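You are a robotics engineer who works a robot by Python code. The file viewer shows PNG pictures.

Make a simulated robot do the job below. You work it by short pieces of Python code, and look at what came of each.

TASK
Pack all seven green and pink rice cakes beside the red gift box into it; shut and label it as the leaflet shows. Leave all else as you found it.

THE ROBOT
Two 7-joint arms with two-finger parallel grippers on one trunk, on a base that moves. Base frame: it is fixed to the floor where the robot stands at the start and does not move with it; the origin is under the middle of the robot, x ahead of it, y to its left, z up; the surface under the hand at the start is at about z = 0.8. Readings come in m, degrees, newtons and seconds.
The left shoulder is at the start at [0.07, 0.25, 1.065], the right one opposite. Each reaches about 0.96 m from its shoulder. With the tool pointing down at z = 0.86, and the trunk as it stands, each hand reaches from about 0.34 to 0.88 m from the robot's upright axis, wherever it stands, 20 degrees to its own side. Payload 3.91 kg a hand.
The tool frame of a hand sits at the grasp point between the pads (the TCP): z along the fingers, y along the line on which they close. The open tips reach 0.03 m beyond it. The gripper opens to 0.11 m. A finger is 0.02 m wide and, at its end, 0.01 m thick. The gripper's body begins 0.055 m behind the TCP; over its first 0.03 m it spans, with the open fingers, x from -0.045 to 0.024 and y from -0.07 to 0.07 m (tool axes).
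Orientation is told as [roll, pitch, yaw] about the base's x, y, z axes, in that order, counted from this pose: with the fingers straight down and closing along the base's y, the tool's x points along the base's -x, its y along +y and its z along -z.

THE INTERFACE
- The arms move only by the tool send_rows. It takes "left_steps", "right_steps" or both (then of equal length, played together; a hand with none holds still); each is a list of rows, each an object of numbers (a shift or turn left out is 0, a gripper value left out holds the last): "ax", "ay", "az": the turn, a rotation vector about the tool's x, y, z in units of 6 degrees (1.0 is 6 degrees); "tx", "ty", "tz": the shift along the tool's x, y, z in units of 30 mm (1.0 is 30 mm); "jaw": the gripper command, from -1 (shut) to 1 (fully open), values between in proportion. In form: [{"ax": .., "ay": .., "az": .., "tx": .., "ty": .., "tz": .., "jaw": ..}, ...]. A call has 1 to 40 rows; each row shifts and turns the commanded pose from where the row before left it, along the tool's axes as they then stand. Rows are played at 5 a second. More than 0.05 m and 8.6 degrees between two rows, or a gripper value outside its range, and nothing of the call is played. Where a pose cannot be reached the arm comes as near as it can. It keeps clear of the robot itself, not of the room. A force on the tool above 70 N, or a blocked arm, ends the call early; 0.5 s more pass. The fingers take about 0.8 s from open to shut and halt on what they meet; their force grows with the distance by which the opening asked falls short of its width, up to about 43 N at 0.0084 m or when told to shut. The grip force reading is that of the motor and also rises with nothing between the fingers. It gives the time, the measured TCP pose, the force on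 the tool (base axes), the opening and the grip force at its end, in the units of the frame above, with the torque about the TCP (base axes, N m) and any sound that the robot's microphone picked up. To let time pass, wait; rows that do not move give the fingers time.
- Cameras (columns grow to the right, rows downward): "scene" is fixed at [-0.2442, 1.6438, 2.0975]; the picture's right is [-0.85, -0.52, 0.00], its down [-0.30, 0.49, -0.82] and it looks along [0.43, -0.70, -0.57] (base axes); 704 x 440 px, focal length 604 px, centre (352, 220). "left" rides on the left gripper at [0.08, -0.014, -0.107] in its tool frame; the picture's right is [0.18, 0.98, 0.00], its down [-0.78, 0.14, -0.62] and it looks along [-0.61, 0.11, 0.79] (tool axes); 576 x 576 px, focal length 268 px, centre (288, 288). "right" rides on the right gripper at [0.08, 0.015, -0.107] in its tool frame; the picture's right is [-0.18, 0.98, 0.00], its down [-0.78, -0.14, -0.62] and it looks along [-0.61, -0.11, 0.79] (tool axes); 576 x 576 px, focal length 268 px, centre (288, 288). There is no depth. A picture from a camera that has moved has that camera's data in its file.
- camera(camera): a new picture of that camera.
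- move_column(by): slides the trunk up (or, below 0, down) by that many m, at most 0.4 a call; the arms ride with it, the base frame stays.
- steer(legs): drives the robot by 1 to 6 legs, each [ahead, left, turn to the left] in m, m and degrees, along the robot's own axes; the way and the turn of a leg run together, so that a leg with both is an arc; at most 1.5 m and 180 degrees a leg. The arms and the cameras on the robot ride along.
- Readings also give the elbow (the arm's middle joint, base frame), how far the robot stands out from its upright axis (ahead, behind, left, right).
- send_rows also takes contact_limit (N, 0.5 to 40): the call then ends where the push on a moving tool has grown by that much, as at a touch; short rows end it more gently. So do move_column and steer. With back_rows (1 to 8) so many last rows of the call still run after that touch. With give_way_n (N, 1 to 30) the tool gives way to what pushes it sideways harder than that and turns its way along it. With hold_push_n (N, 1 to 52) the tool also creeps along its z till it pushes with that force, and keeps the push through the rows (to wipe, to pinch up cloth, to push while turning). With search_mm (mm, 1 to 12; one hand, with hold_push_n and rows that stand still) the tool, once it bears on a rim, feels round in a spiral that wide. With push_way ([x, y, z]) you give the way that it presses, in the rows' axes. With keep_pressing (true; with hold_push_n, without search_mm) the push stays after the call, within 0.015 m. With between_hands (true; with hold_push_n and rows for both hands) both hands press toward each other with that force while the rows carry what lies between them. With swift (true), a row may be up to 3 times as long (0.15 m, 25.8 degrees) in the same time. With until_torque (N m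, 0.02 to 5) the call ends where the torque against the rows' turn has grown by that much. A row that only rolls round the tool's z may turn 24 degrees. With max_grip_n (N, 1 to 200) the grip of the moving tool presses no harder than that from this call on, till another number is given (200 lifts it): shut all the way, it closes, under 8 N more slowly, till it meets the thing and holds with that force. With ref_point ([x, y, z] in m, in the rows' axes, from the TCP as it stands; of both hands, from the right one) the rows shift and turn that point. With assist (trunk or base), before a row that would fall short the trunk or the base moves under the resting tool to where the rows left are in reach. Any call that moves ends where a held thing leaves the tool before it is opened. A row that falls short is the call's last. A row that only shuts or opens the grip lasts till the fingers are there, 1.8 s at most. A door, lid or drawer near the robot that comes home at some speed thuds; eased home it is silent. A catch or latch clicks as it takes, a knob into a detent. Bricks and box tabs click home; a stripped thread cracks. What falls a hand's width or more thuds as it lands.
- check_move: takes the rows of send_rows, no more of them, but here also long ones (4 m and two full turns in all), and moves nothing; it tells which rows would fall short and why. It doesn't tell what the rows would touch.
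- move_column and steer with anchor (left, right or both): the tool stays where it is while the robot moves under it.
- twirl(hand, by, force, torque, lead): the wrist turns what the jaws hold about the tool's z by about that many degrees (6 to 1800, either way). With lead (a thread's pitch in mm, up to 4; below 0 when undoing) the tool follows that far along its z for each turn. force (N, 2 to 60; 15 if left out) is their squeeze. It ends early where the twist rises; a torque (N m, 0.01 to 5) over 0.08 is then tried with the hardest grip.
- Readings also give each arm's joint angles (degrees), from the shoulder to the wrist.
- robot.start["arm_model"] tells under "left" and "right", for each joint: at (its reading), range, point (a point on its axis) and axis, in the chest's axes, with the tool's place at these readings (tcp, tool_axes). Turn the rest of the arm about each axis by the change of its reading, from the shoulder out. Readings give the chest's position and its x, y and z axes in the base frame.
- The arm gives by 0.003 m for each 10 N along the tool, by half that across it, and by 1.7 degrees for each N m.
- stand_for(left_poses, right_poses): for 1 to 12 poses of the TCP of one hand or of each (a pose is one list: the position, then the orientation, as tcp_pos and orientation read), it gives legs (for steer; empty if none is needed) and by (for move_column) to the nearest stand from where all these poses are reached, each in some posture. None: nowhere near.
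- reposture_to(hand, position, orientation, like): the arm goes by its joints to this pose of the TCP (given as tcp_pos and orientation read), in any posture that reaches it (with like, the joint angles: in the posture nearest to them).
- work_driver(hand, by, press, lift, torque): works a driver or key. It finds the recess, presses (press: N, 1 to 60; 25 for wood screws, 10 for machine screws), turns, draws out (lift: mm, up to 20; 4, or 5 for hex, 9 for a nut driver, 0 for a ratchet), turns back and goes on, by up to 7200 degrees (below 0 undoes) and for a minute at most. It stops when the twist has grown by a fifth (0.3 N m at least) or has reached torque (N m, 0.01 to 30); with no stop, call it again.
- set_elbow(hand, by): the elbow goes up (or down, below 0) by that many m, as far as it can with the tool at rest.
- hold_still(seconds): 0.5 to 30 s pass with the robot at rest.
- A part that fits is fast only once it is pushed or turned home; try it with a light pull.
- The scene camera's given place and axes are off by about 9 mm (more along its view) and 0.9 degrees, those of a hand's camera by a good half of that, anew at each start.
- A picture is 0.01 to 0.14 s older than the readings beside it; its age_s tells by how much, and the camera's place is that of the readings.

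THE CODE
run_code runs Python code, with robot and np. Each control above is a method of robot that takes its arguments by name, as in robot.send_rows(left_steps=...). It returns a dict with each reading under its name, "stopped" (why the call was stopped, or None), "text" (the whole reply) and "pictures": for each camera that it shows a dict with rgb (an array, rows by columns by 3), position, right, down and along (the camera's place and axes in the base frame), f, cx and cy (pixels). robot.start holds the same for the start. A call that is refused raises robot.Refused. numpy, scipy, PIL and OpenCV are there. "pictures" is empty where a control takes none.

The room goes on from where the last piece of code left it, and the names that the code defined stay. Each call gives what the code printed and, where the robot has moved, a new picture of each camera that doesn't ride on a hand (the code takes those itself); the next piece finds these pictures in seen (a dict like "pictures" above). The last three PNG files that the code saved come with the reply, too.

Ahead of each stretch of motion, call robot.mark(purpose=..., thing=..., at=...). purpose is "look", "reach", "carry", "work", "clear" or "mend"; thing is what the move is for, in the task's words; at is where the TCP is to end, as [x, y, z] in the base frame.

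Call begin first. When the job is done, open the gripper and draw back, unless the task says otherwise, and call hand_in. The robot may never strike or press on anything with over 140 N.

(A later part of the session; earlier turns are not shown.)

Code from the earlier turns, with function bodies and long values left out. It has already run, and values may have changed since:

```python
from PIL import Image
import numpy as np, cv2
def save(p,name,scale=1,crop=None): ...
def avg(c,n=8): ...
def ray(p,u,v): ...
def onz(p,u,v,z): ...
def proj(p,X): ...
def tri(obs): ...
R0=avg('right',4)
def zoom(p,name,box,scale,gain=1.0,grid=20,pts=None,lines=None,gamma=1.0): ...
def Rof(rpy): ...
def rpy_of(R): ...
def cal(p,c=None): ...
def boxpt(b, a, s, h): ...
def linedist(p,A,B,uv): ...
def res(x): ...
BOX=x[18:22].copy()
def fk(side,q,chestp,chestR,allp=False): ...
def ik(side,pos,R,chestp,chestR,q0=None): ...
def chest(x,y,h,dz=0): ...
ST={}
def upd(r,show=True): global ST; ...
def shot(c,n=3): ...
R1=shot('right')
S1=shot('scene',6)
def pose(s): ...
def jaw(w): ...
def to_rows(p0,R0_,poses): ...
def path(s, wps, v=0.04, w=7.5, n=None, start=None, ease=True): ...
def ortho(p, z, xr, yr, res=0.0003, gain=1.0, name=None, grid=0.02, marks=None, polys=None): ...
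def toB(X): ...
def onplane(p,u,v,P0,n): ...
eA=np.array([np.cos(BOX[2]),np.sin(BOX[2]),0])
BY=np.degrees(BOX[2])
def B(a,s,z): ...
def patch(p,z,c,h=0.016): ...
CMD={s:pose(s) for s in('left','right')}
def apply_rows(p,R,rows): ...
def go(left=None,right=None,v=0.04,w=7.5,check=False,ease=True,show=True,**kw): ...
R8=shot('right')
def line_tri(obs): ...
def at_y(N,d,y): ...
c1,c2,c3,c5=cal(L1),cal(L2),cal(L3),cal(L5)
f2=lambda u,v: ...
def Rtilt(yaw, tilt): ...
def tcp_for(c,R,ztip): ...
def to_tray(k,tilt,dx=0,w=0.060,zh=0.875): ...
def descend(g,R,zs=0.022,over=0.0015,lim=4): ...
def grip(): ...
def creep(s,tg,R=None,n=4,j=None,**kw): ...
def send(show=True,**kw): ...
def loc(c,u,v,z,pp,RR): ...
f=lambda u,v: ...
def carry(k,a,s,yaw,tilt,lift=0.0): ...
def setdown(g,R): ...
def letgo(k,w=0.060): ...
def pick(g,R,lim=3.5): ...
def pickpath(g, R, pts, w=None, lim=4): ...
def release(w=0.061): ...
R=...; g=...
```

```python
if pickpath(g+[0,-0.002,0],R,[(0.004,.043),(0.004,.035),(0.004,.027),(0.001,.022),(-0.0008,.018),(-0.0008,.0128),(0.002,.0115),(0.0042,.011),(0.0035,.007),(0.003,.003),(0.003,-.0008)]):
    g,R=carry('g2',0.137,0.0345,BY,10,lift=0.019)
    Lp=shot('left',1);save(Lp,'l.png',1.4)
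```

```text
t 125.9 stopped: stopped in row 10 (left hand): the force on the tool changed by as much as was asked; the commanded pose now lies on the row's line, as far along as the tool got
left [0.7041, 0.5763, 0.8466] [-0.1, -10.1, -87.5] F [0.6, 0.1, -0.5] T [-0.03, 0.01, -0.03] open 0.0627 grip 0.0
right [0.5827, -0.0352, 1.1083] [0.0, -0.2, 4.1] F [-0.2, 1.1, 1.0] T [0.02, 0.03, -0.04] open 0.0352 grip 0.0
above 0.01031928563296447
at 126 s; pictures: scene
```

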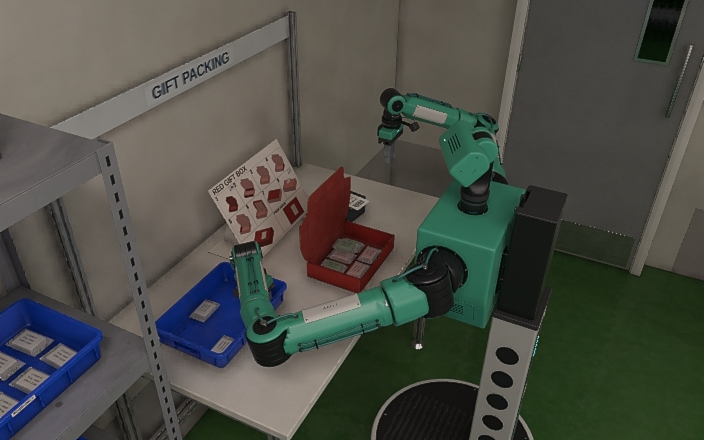

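```python
L17=shot('left',2);zoom(L17,'l.png',(160,120,420,360),4,2.0,gamma=0.9)
tp,Rr=pose('left');tip=tp+Rr[:,2]*.03;ex=Rr[:2,1]*np.sign(Rr[0,1]);ey=np.array([-ex[1],ex[0]]);w=ST['left_opening']
ortho(L17,0.8135,(.63,.77),(.50,.66),res=0.0002,gain=2,name='o.png',polys=[[tip[:2]+ex*sg*(w/2+e)+ey*f for e,f in((0,-.01),(0,.01),(.01,.01),(.01,-.01))] for sg in(-1,1)]);print(CMD['left'][0],g)
```

```text
[0.7043 0.5764 0.8465] [0.7003 0.5782 0.8363]
at 126 s; pictures: l.png, o.png
```

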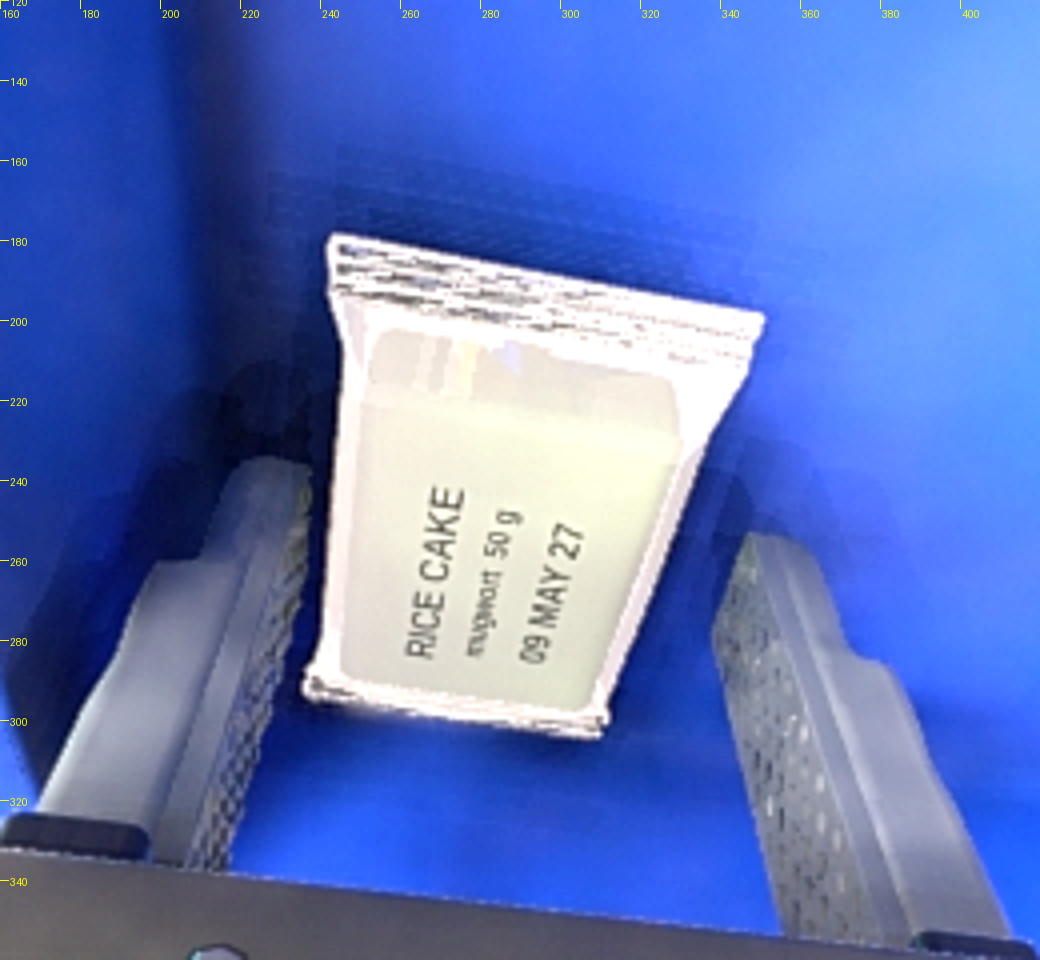

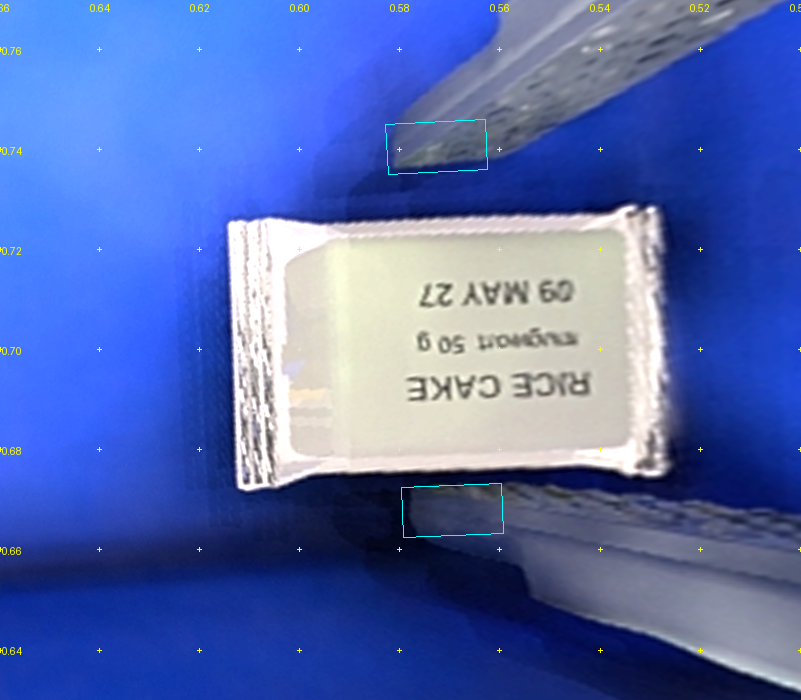

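```python
if pickpath(g+[0,-0.002,0],R,[(0.0018,.0103),(0.0018,.008),(0.0018,.005),(0.0018,.002),(0.002,-.0008)]):
    g,R=carry('g2',0.137,0.0345,BY,10,lift=0.019)
    Lp=shot('left',1);save(Lp,'l.png',1.4)
```

```text
t 127.4 stopped: None
left [0.7037, 0.5759, 0.8352] [-0.1, -10.1, -87.5] F [-0.9, -0.2, 0.3] T [0.06, 0.02, 0.0] open 0.0627 grip 0.0
right [0.5824, -0.0354, 1.1083] [0.0, -0.2, 4.1] F [0.3, 0.1, 0.6] T [-0.02, -0.03, -0.01] open 0.0352 grip 0.2
above -0.0010807143670354957
t 129.0 stopped: None
left [0.7037, 0.5759, 0.8355] [0.0, -9.9, -87.7] F [-0.3, -0.3, 2.1] T [0.06, 0.07, 0.0] open 0.0533 grip 10.3
right [0.5824, -0.0354, 1.1083] [0.0, -0.2, 4.1] F [-0.7, 0.1, 0.3] T [0.0, 0.01, -0.02] open 0.0352 grip 0.0
t 133.5 stopped: None
left [0.6088, 0.2621, 0.8836] [-0.1, -10.1, 3.5] F [0.7, 0.2, -1.1] T [-0.04, -0.02, 0.0] open 0.0533 grip 10.9
right [0.5814, -0.0361, 1.1081] [0.1, -0.2, 4.1] F [0.9, -1.4, 0.2] T [-0.01, 0.0, 0.01] open 0.0352 grip 0.1
at 133 s; pictures: scene, l.png
```

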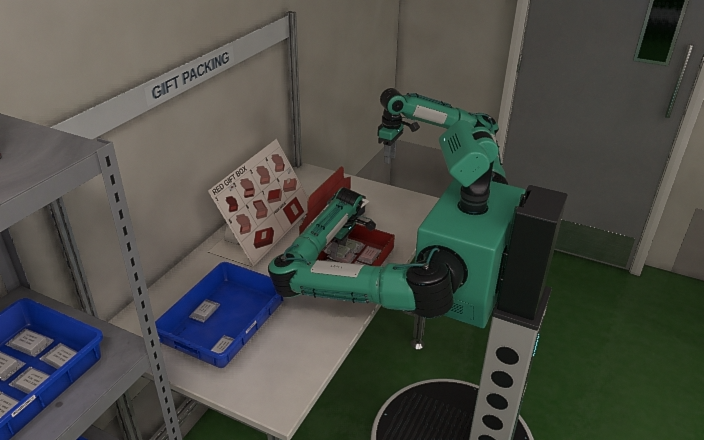

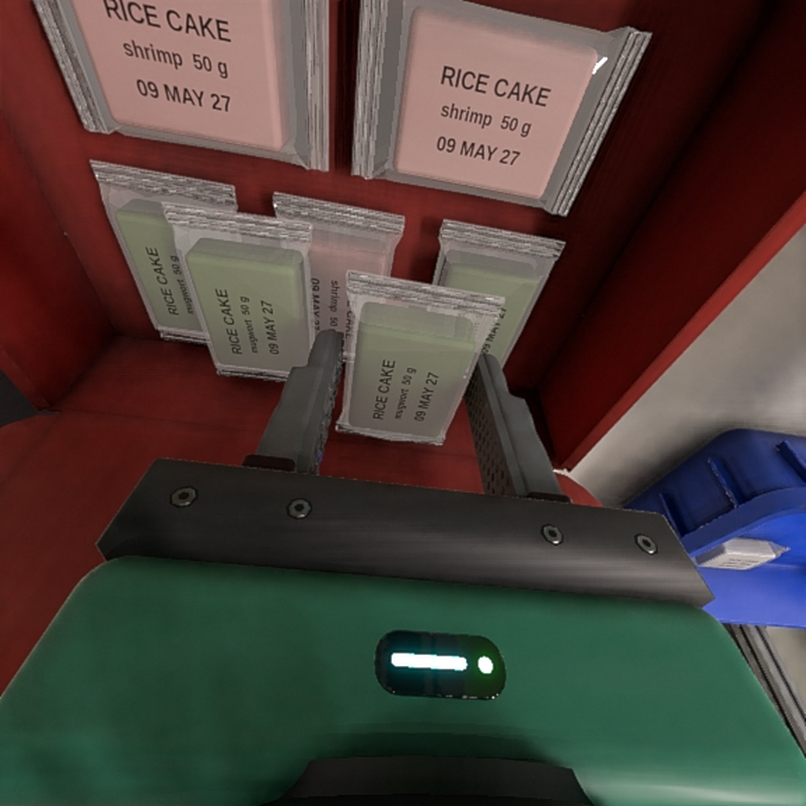

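```python
if setdown(g,R):
    letgo('g2',0.058)
zoom(R8,'r.png',(330,190,576,400),5,1.6)
zoom(R1,'r1.png',(300,150,576,400),4.5,1.6)
zoom(S1,'s.png',(285,155,405,300),8,1.8,10)
```

```text
t 135.6 stopped: stopped in row 7 (left hand): the force on the tool changed by as much as was asked; the commanded pose now lies on the row's line, as far along as the tool got
left [0.6076, 0.2618, 0.8555] [-0.1, -10.0, 4.0] F [-0.7, 0.3, 0.3] T [-0.02, 0.0, -0.03] open 0.0533 grip 10.8
right [0.5815, -0.0359, 1.108] [0.1, -0.2, 4.1] F [0.3, 0.3, 0.2] T [0.02, 0.01, -0.01] open 0.0352 grip 0.1
above expected 0.001219285632964473
at 136 s; pictures: scene, r.png, r1.png, s.png
```

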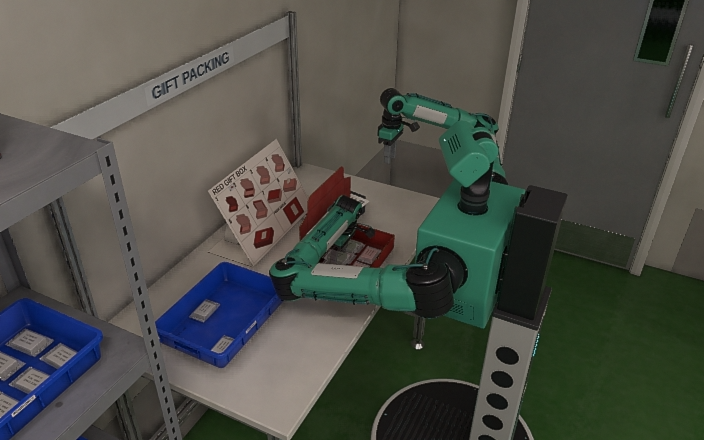

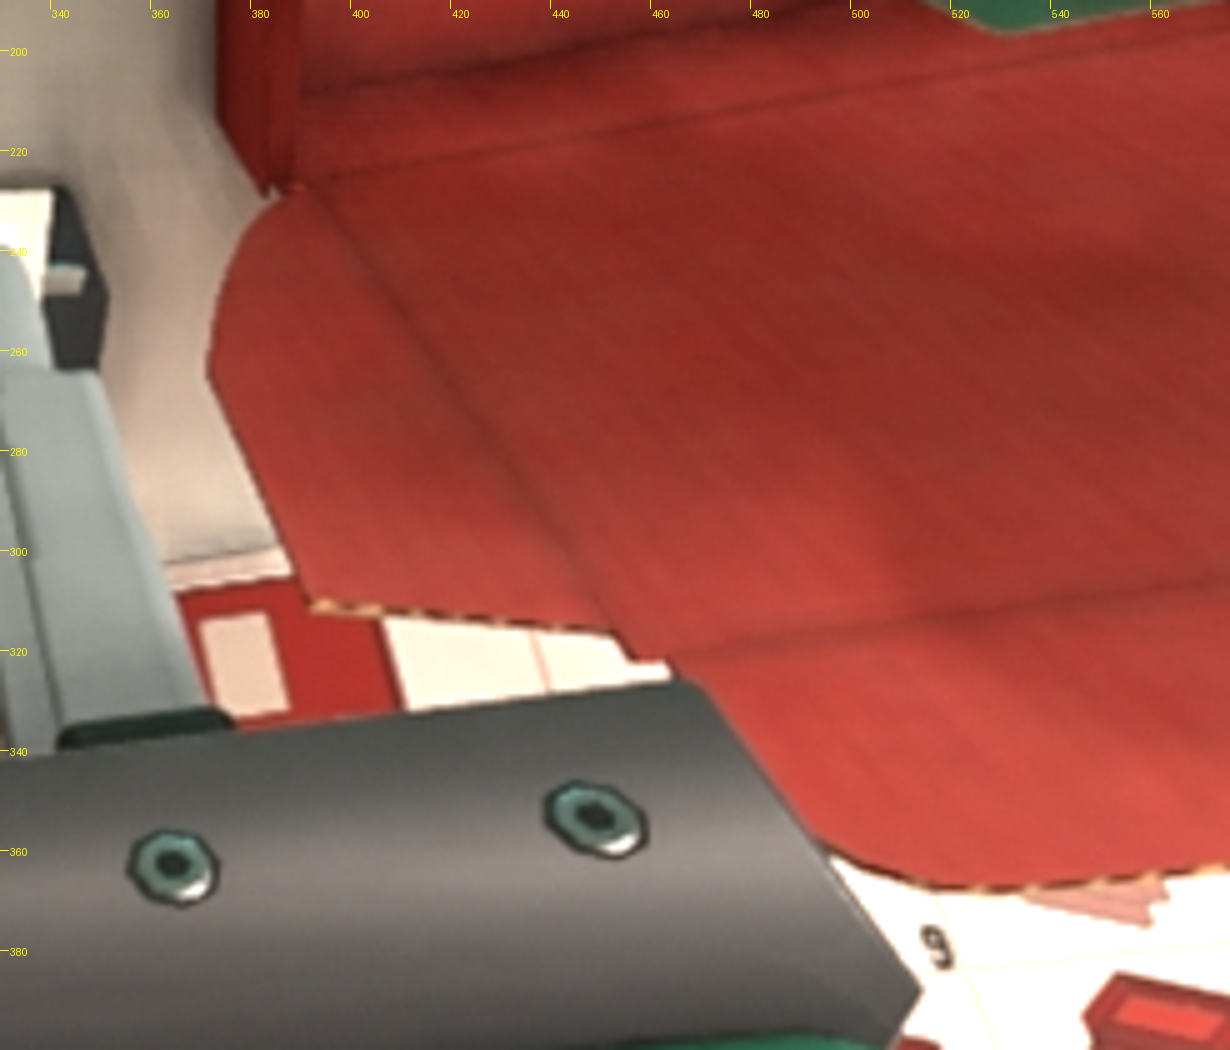

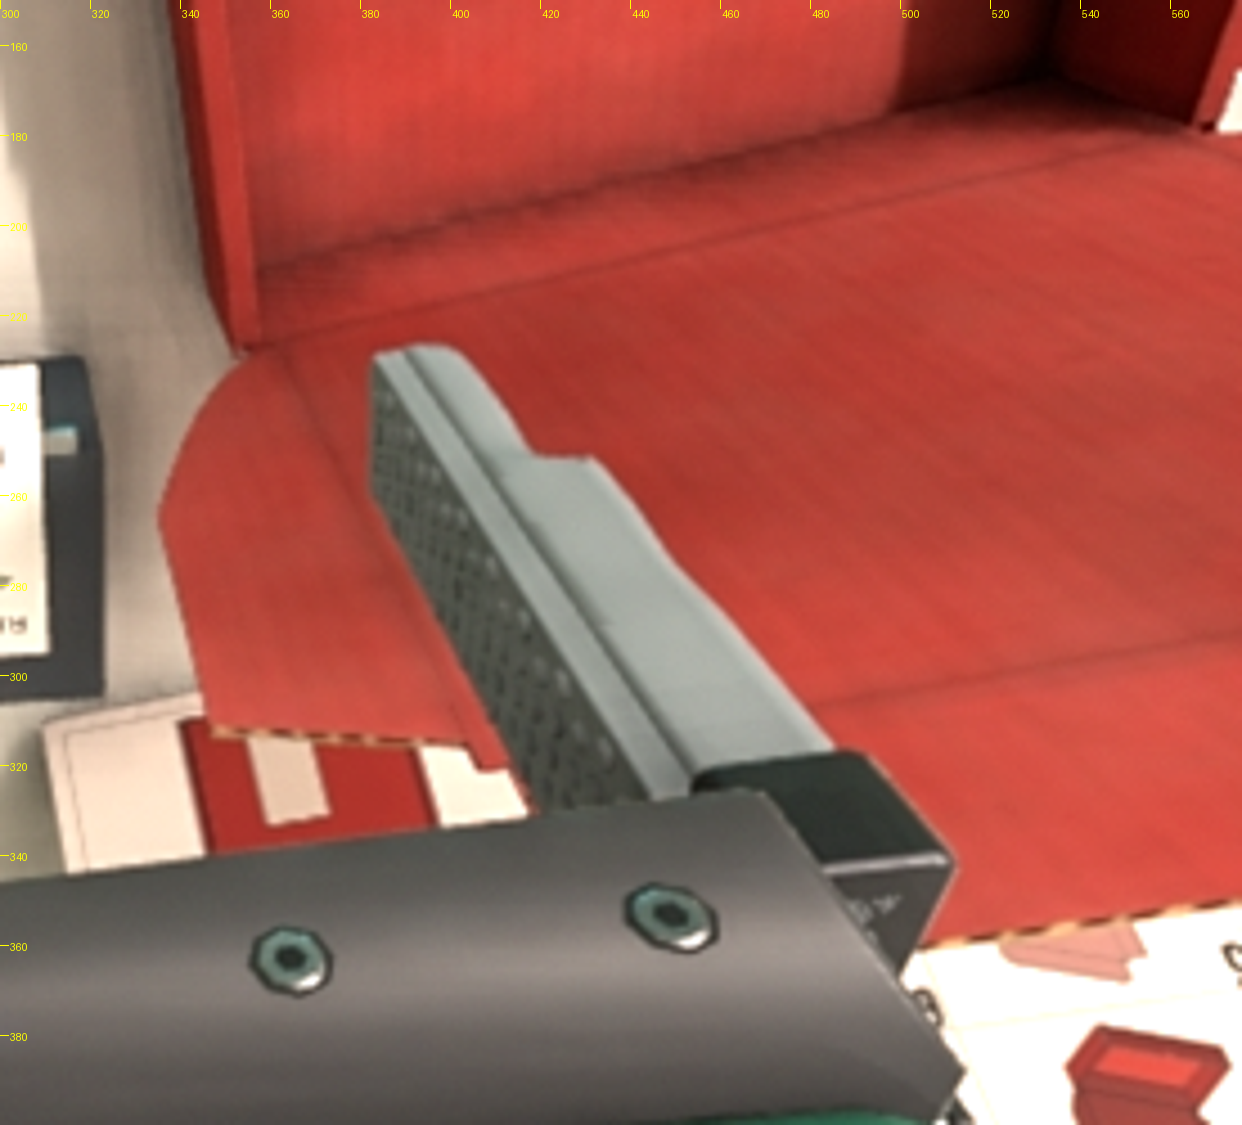

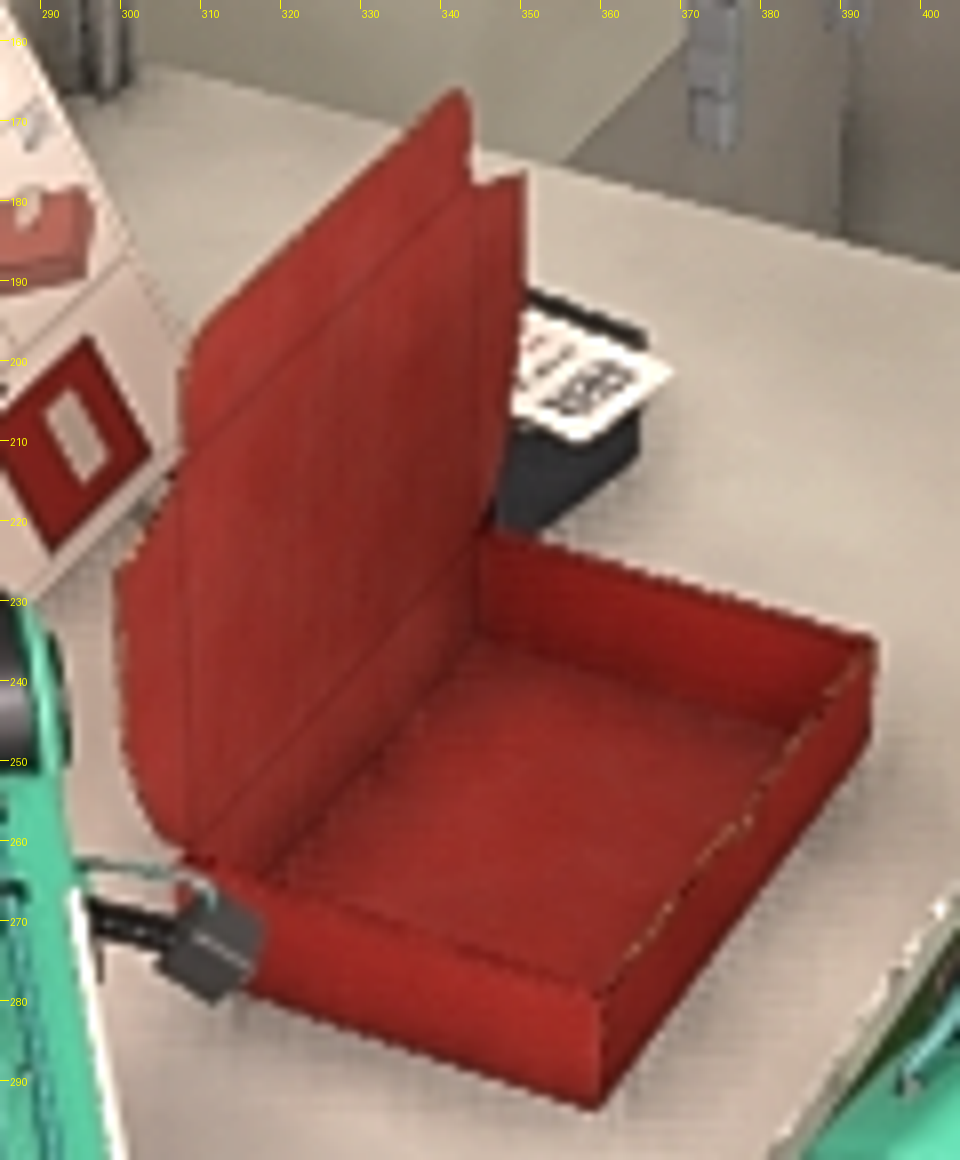

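```python
cR8,cR1,cS=cal(R8),cal(R1),cal(S1)
f8=lambda u,v:(330+u/5,190+v/5);f1=lambda u,v:(300+u/4.5,150+v/4.5);fs=lambda u,v:(285+u/8,155+v/8)
for n,a,b,c in [('flap tip',(311,607),(211,733),(526,171)),('flap root',(614,634),(467,745),(477,187)),('lid corner',(634,660),(479,771),None),('knee',(206,372),(158,512),None),('crease base',(312,190),(277,348),None)]:
    obs=[(cR8,*f8(*a)),(cR1,*f1(*b))]
    X,e=tri(obs);print(n,toB(X),e)
    if c: X,e=tri(obs+[(cS,*fs(*c))]);print('   with scene',toB(X),e)
P0=boxpt(BOX,0.191,0,0)
for n,a in dict(tip=(311,607),root=(614,634),corner=(634,660),ffroot=(668,662),knee=(206,372),c1=(222,280),c2=(245,228),c3=(280,196),base=(312,190),crease=(560,545),crease_top=(1228,580),fftop=(1228,872),fftop2=(980,892),ffround=(830,855),hinge=(1228,28)).items():
    print(n,toB(onplane(cR8,*f8(*a),P0,eA)))
for n,a in dict(tip=(115,575),root=(183,470),corner=(186,455),rtip=(526,171),rroot=(477,187),fft=(210,325),fftr=(458,88),crease=(190,800)).items():
    print('S',n,toB(onplane(cS,*fs(*a),P0,eA)))
print('L2 left flap',[toB(onplane(c2,u/2,v/2,P0,eA)) for u,v in[(243,590),(100,795),(10,895)]])
print('label',[tri([(cS,*fs(*a)),(cal(R0),220+b[0]/3,b[1]/3),(cR1,c[0]/1.7,c[1]/1.7)]) for a,b,c in [((676,371),(89,786),(431,398)),((582,443),(281,772),(524,393))]])
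```

```text
flap tip [ 0.1954 -0.1757  0.2225] [array([0. , 0.3]), array([-0. , -0.3])]
   with scene [ 0.1939 -0.1759  0.2238] [array([0.2, 0. ]), array([-0.3, -0.5]), array([-0.1, -0.1])]
flap root [ 0.195  -0.1271  0.2396] [array([0. , 0.2]), array([-0. , -0.2])]
   with scene [ 0.1934 -0.1278  0.2408] [array([ 0.3, -0.1]), array([-0.3, -0.4]), array([-0.1, -0.1])]
lid corner [ 0.1942 -0.1275  0.2473] [array([0.1, 0.5]), array([-0.1, -0.5])]
knee [ 0.1945 -0.175   0.1377] [array([-0. , -0.8]), array([0.1, 0.8])]
crease base [ 0.1939 -0.1259  0.0594] [array([0. , 0.2]), array([-0. , -0.2])]
tip [ 0.191  -0.1771  0.2265]
root [ 0.191  -0.1295  0.243 ]
corner [ 0.191  -0.1292  0.2495]
ffroot [ 0.191  -0.1243  0.2509]
knee [ 0.191  -0.1767  0.1444]
c1 [ 0.191  -0.1627  0.1043]
c2 [ 0.191  -0.1502  0.0794]
c3 [ 0.191  -0.1365  0.0647]
base [ 0.191  -0.1275  0.0643]
crease [ 0.191  -0.1281  0.2188]
crease_top [ 0.191  -0.034   0.2483]
fftop [ 0.191  -0.0747  0.3008]
fftop2 [ 0.191  -0.1062  0.2999]
ffround [ 0.191  -0.1214  0.2914]
hinge [0.191  0.1131 0.0582]
S tip [0.191  0.1803 0.2289]
S root [0.191  0.1273 0.246 ]
S corner [0.191  0.1247 0.2515]
S rtip [ 0.191  -0.1708  0.2268]
S rroot [ 0.191  -0.1237  0.2432]
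S fft [0.191  0.1034 0.2995]
S fftr [ 0.191  -0.1055  0.3007]
S crease [0.191  0.1308 0.0859]
L2 left flap [array([0.191 , 0.1644, 0.0853]), array([0.191 , 0.1951, 0.2275]), array([0.191 , 0.1637, 0.2537])]
label [(array([ 0.6625, -0.0456,  0.8728]), [array([0.3, 0.2]), array([-0. ,  0.1]), array([0.4, 0.8])]), (array([0.6702, 0.0307, 0.873 ]), [array([0., 0.]), array([-0.1,  0.3]), array([ 0.1, -0.1])])]
at 136 s; pictures: none, as the robot has not moved
```

```python
robot.mark(purpose='clear',thing='green rice cake',at=[0.6076,0.2618,0.955])
r=upd(robot.move_column(by=0.10,anchor='right'))
CMD={s:pose(s) for s in('left','right')}
print(r['left_joint angles'],r['right_joint angles'],r['chest position'])
Lin=shot('left',2);save(Lin,'l.png',1.5)
def Bh(a,s,h): return boxpt(BOX,a,s,h)
wl=[(Bh(0.10,0.09,0.23),(0,-5,BY-30),0.024),(Bh(0.135,0.15,0.29),(0,0,BY-70)),(Bh(0.1955,0.156,0.285),(0,0,BY-90))]
wr=[(Bh(0.15,-0.175,0.30),(0,0,BY+60),0.024),(Bh(0.1955,-0.156,0.285),(0,0,BY+90))]
go(left=wl,right=wr,check=True)
```

```text
t 138.4 stopped: None
left [0.6094, 0.2614, 0.953] [0.0, -9.9, 4.0] F [-0.6, -0.1, 0.2] T [-0.01, 0.0, -0.03] open 0.0582 grip 0.0
right [0.5825, -0.0353, 1.1076] [0.0, -0.2, 4.1] F [0.3, -0.7, 0.1] T [0.02, 0.01, -0.01] open 0.0352 grip 0.1
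[75.3, 5.5, -87.6, 97.5, 65.5, -92.8, 90.7] [86.7, 76.9, -74.7, 120.9, 95.3, -100.5, 44.3] [0.102, 0.3275, 1.2299]
every row is in reach
at 138 s; pictures: scene, l.png
```

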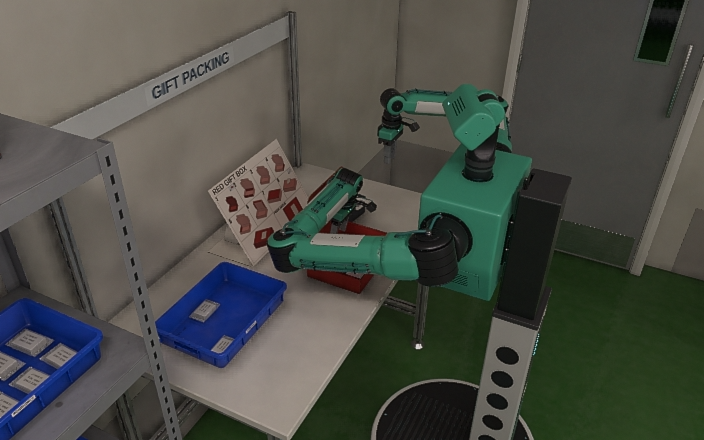

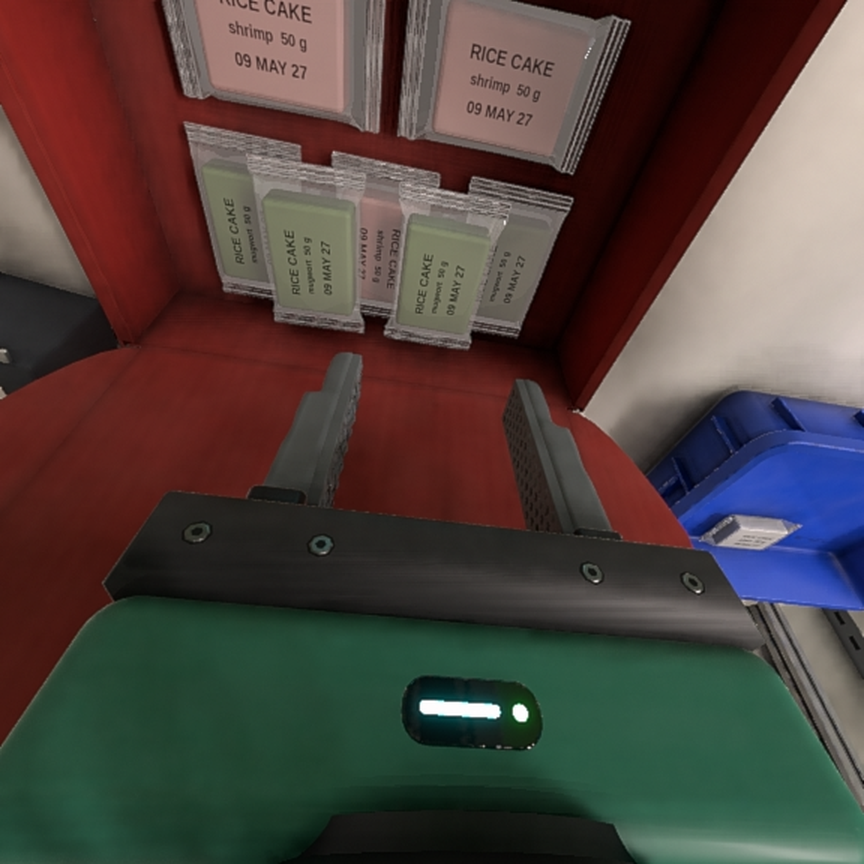

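```python
robot.mark(purpose='reach',thing='side flaps of the gift box lid',at=list(map(float,Bh(0.1955,0.156,0.2465))))
go(left=wl,right=wr)
L20=shot('left',2);R20=shot('right',2);save(L20,'l.png',1.8);save(R20,'r.png',1.8)
print(ST['left_joint angles'],ST['right_joint angles'])
```

```text
t 142.1 stopped: None
left [0.6651, 0.3887, 1.0871] [-0.1, 0.2, -85.9] F [0.8, 0.7, 0.8] T [0.01, 0.01, -0.01] open 0.0285 grip 0.1
right [0.6876, 0.0771, 1.0882] [0.2, -0.1, 94.0] F [-0.5, -0.1, 0.0] T [0.02, -0.03, -0.05] open 0.0242 grip 0.1
[86.7, 19.8, -79.2, 95.6, 87.7, -99.9, -14.8] [85.3, 54.1, -76.9, 105.2, 89.7, -99.6, -39.2]
at 142 s; pictures: scene, l.png, r.png
```

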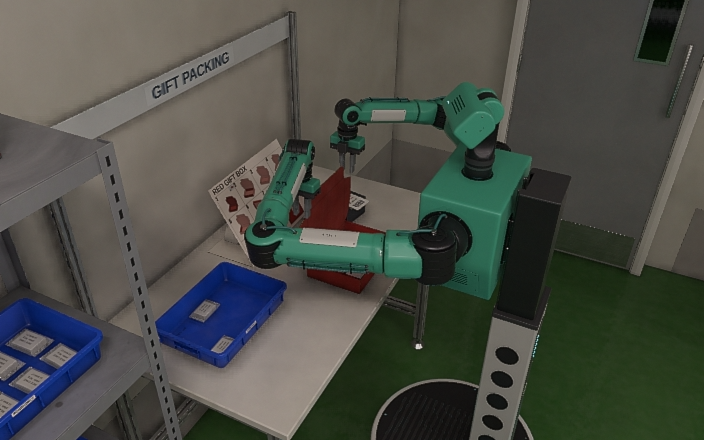

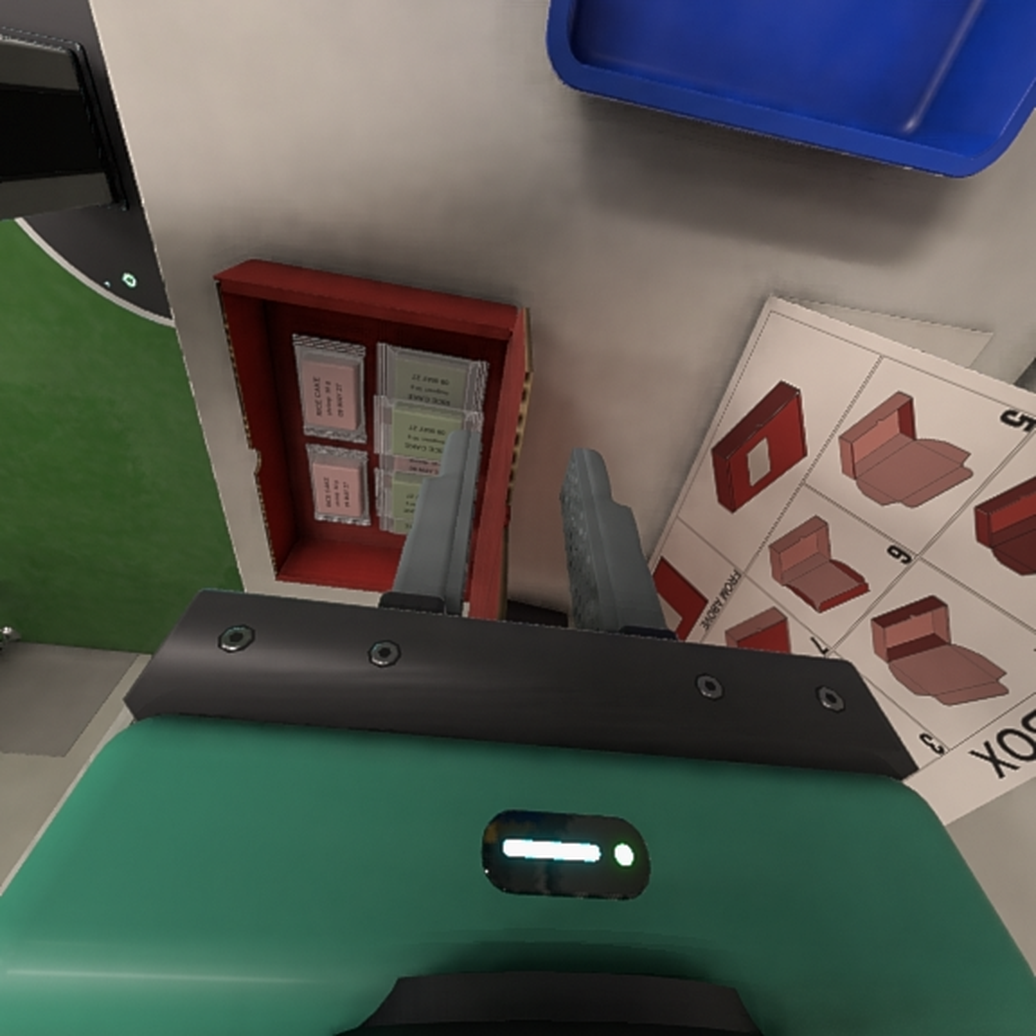

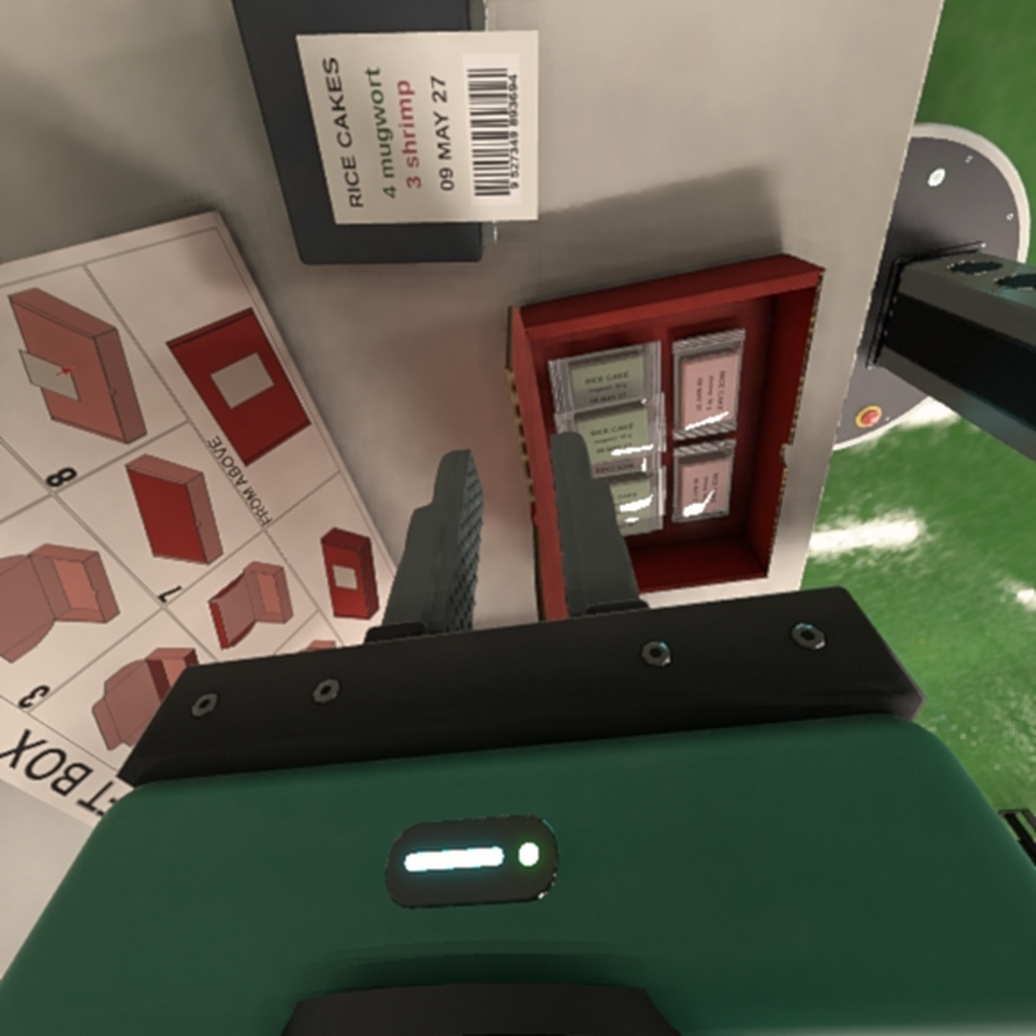

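```python
L20=shot('left',6);R20=shot('right',6);cl,cr=cal(L20),cal(R20)
BLf=onz(cl,775/1.8,297/1.8,0.804);BRf=onz(cr,218/1.8,210/1.8,0.804);print(BLf,BRf)
ex=(BRf-BLf)/np.linalg.norm(BRf-BLf);Wl=np.linalg.norm(BRf-BLf)
TL=onplane(cS,208,191.3,BLf,ex);print(TL,np.linalg.norm(TL-BLf),Wl)
ey=(TL-BLf)/np.linalg.norm(TL-BLf)
def rect(p,O,ex,ey,xr,yr,res):
    xs=np.arange(xr[0],xr[1],res);ys=np.arange(yr[1],yr[0],-res);Y,X=np.meshgrid(ys,xs,indexing='ij')
    uv=proj(cal(p),O+X[...,None]*ex+Y[...,None]*ey)
    return cv2.remap(p['rgb'],(uv[...,0]-.5).astype(np.float32),(uv[...,1]-.5).astype(np.float32),cv2.INTER_CUBIC)
a=rect(R20,BLf,ex,ey,(0.15,Wl+.005),(-.005,0.23),0.0002);save(np.clip(a*1.3,0,255).astype(np.uint8),'lr.png')
a=rect(L20,BLf,ex,ey,(-.005,0.25),(-.005,0.23),0.00022);save(np.clip(a*1.4,0,255).astype(np.uint8),'ll.png')
ln=[[Bh(0.194,sg*.127,.24),Bh(0.194,sg*.176,.223),Bh(0.194,sg*.176,.138),Bh(0.194,sg*.136,.061)] for sg in(1,-1)]+[[Bh(0,-.1385,.058),Bh(0,.1385,.058),Bh(.1936,.1385,.058),Bh(.1936,-.1385,.058),Bh(0,-.1385,.058)]]
zoom(cl,'a.png',(110,130,330,360),3.2,1.6,lines=ln);zoom(cr,'b.png',(250,130,470,360),3.2,1.6,lines=ln)
save(np.hstack([np.array(Image.open('a.png')),np.array(Image.open('b.png'))]),'ab.png')
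Image.open('lr.png').save('lr2.png');Image.open('ll.png').save('ll2.png');Image.open('ab.png').save('ab2.png')
```

```text
[0.8504 0.429  0.804 ] [0.8842 0.008  0.804 ]
[0.9966 0.4407 1.0638] 0.29832106468065844 0.4223405477526147
at 142 s; pictures: lr2.png, ll2.png, ab2.png
```

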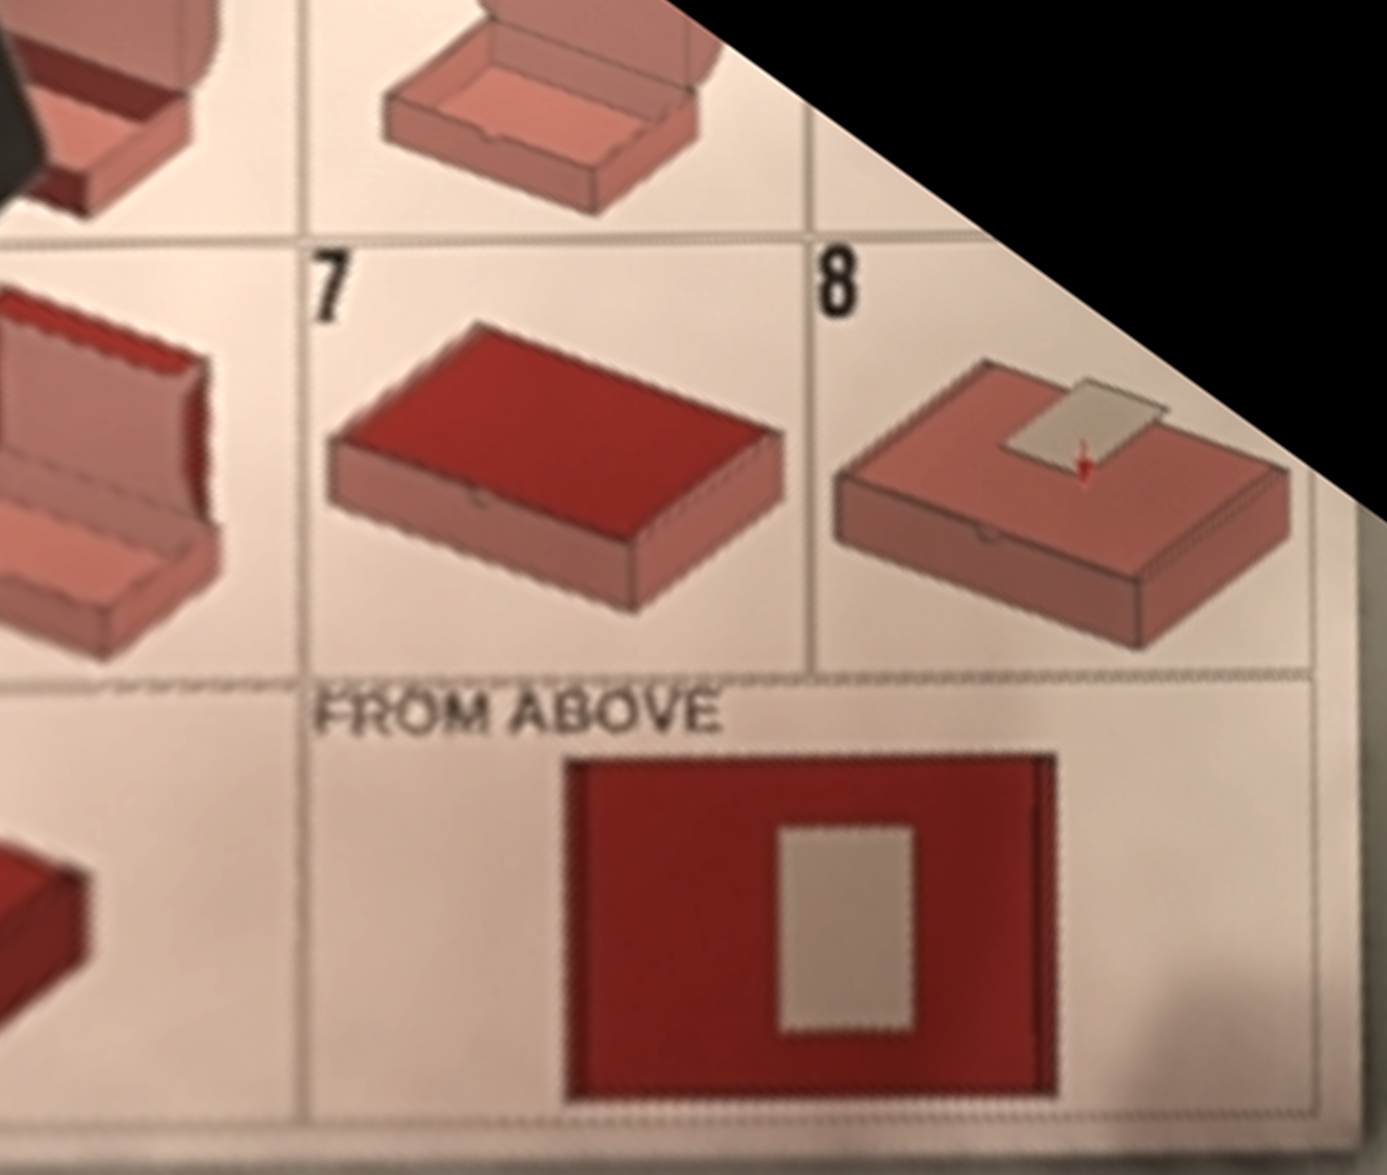

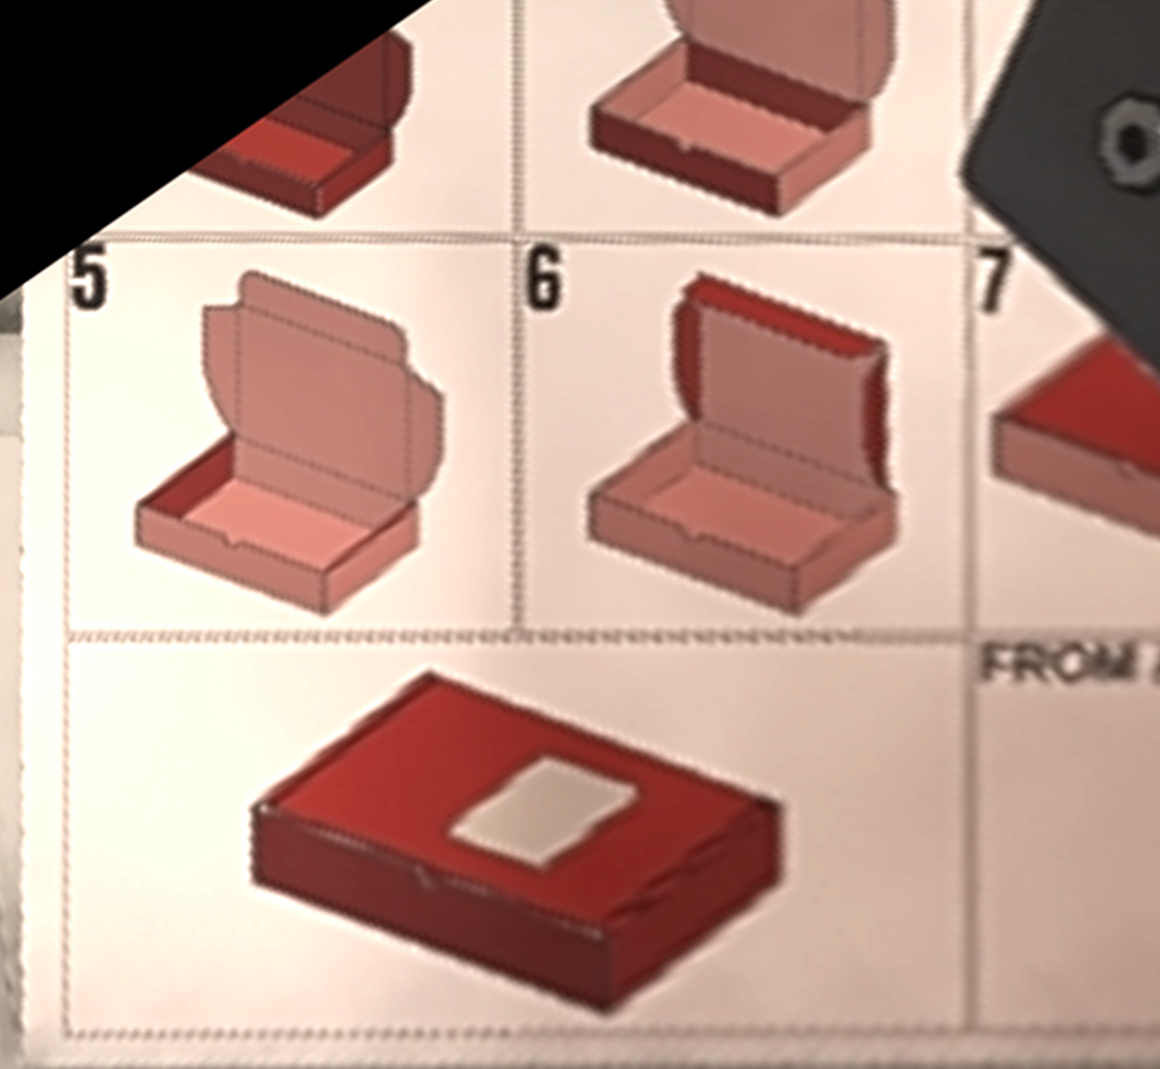

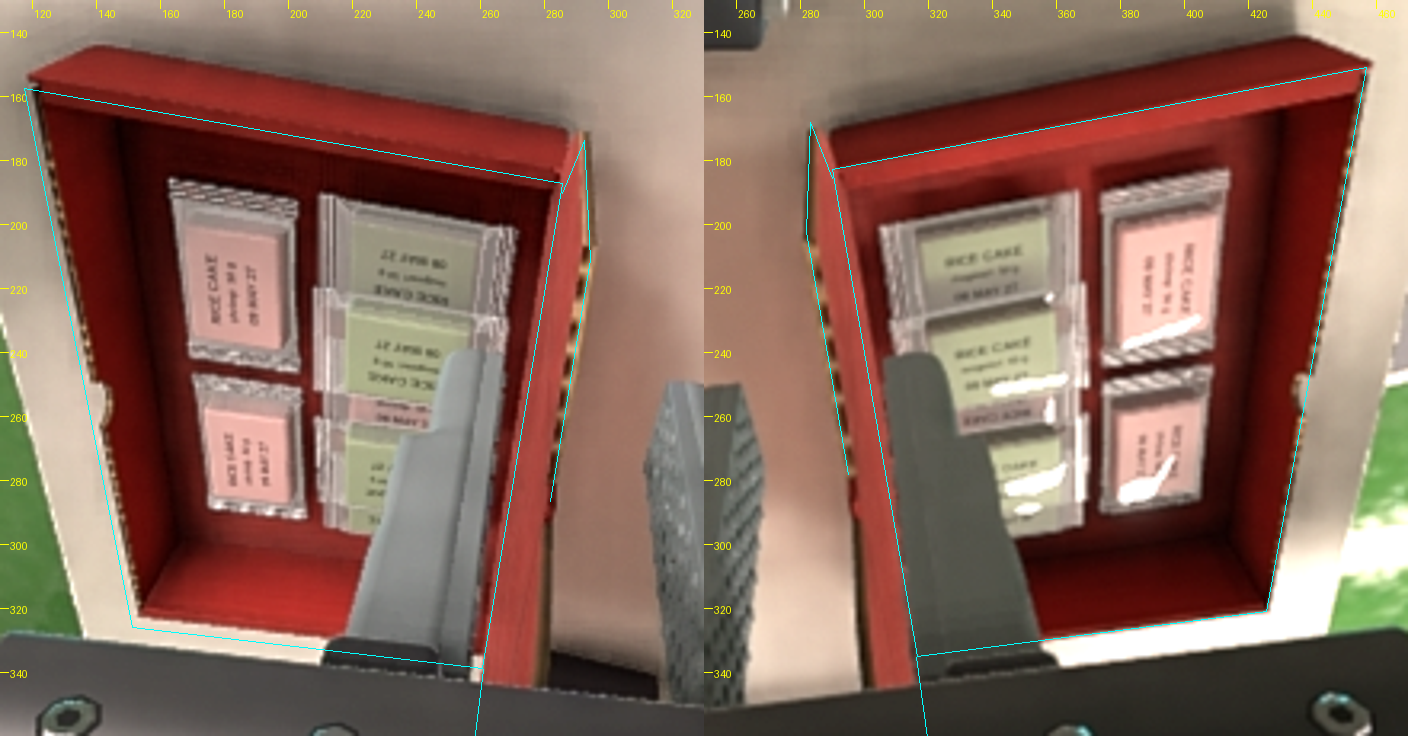

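```python
zoom(L20,'a.png',(110,135,310,345),5.5,1.8,10,gamma=.85);zoom(R20,'b.png',(270,130,470,345),5.5,1.8,10,gamma=.85)
zoom(Lin,'c.png',(0,0,576,340),2.4,1.8,gamma=.85)
```

```text
at 142 s; pictures: a.png, b.png, c.png
```

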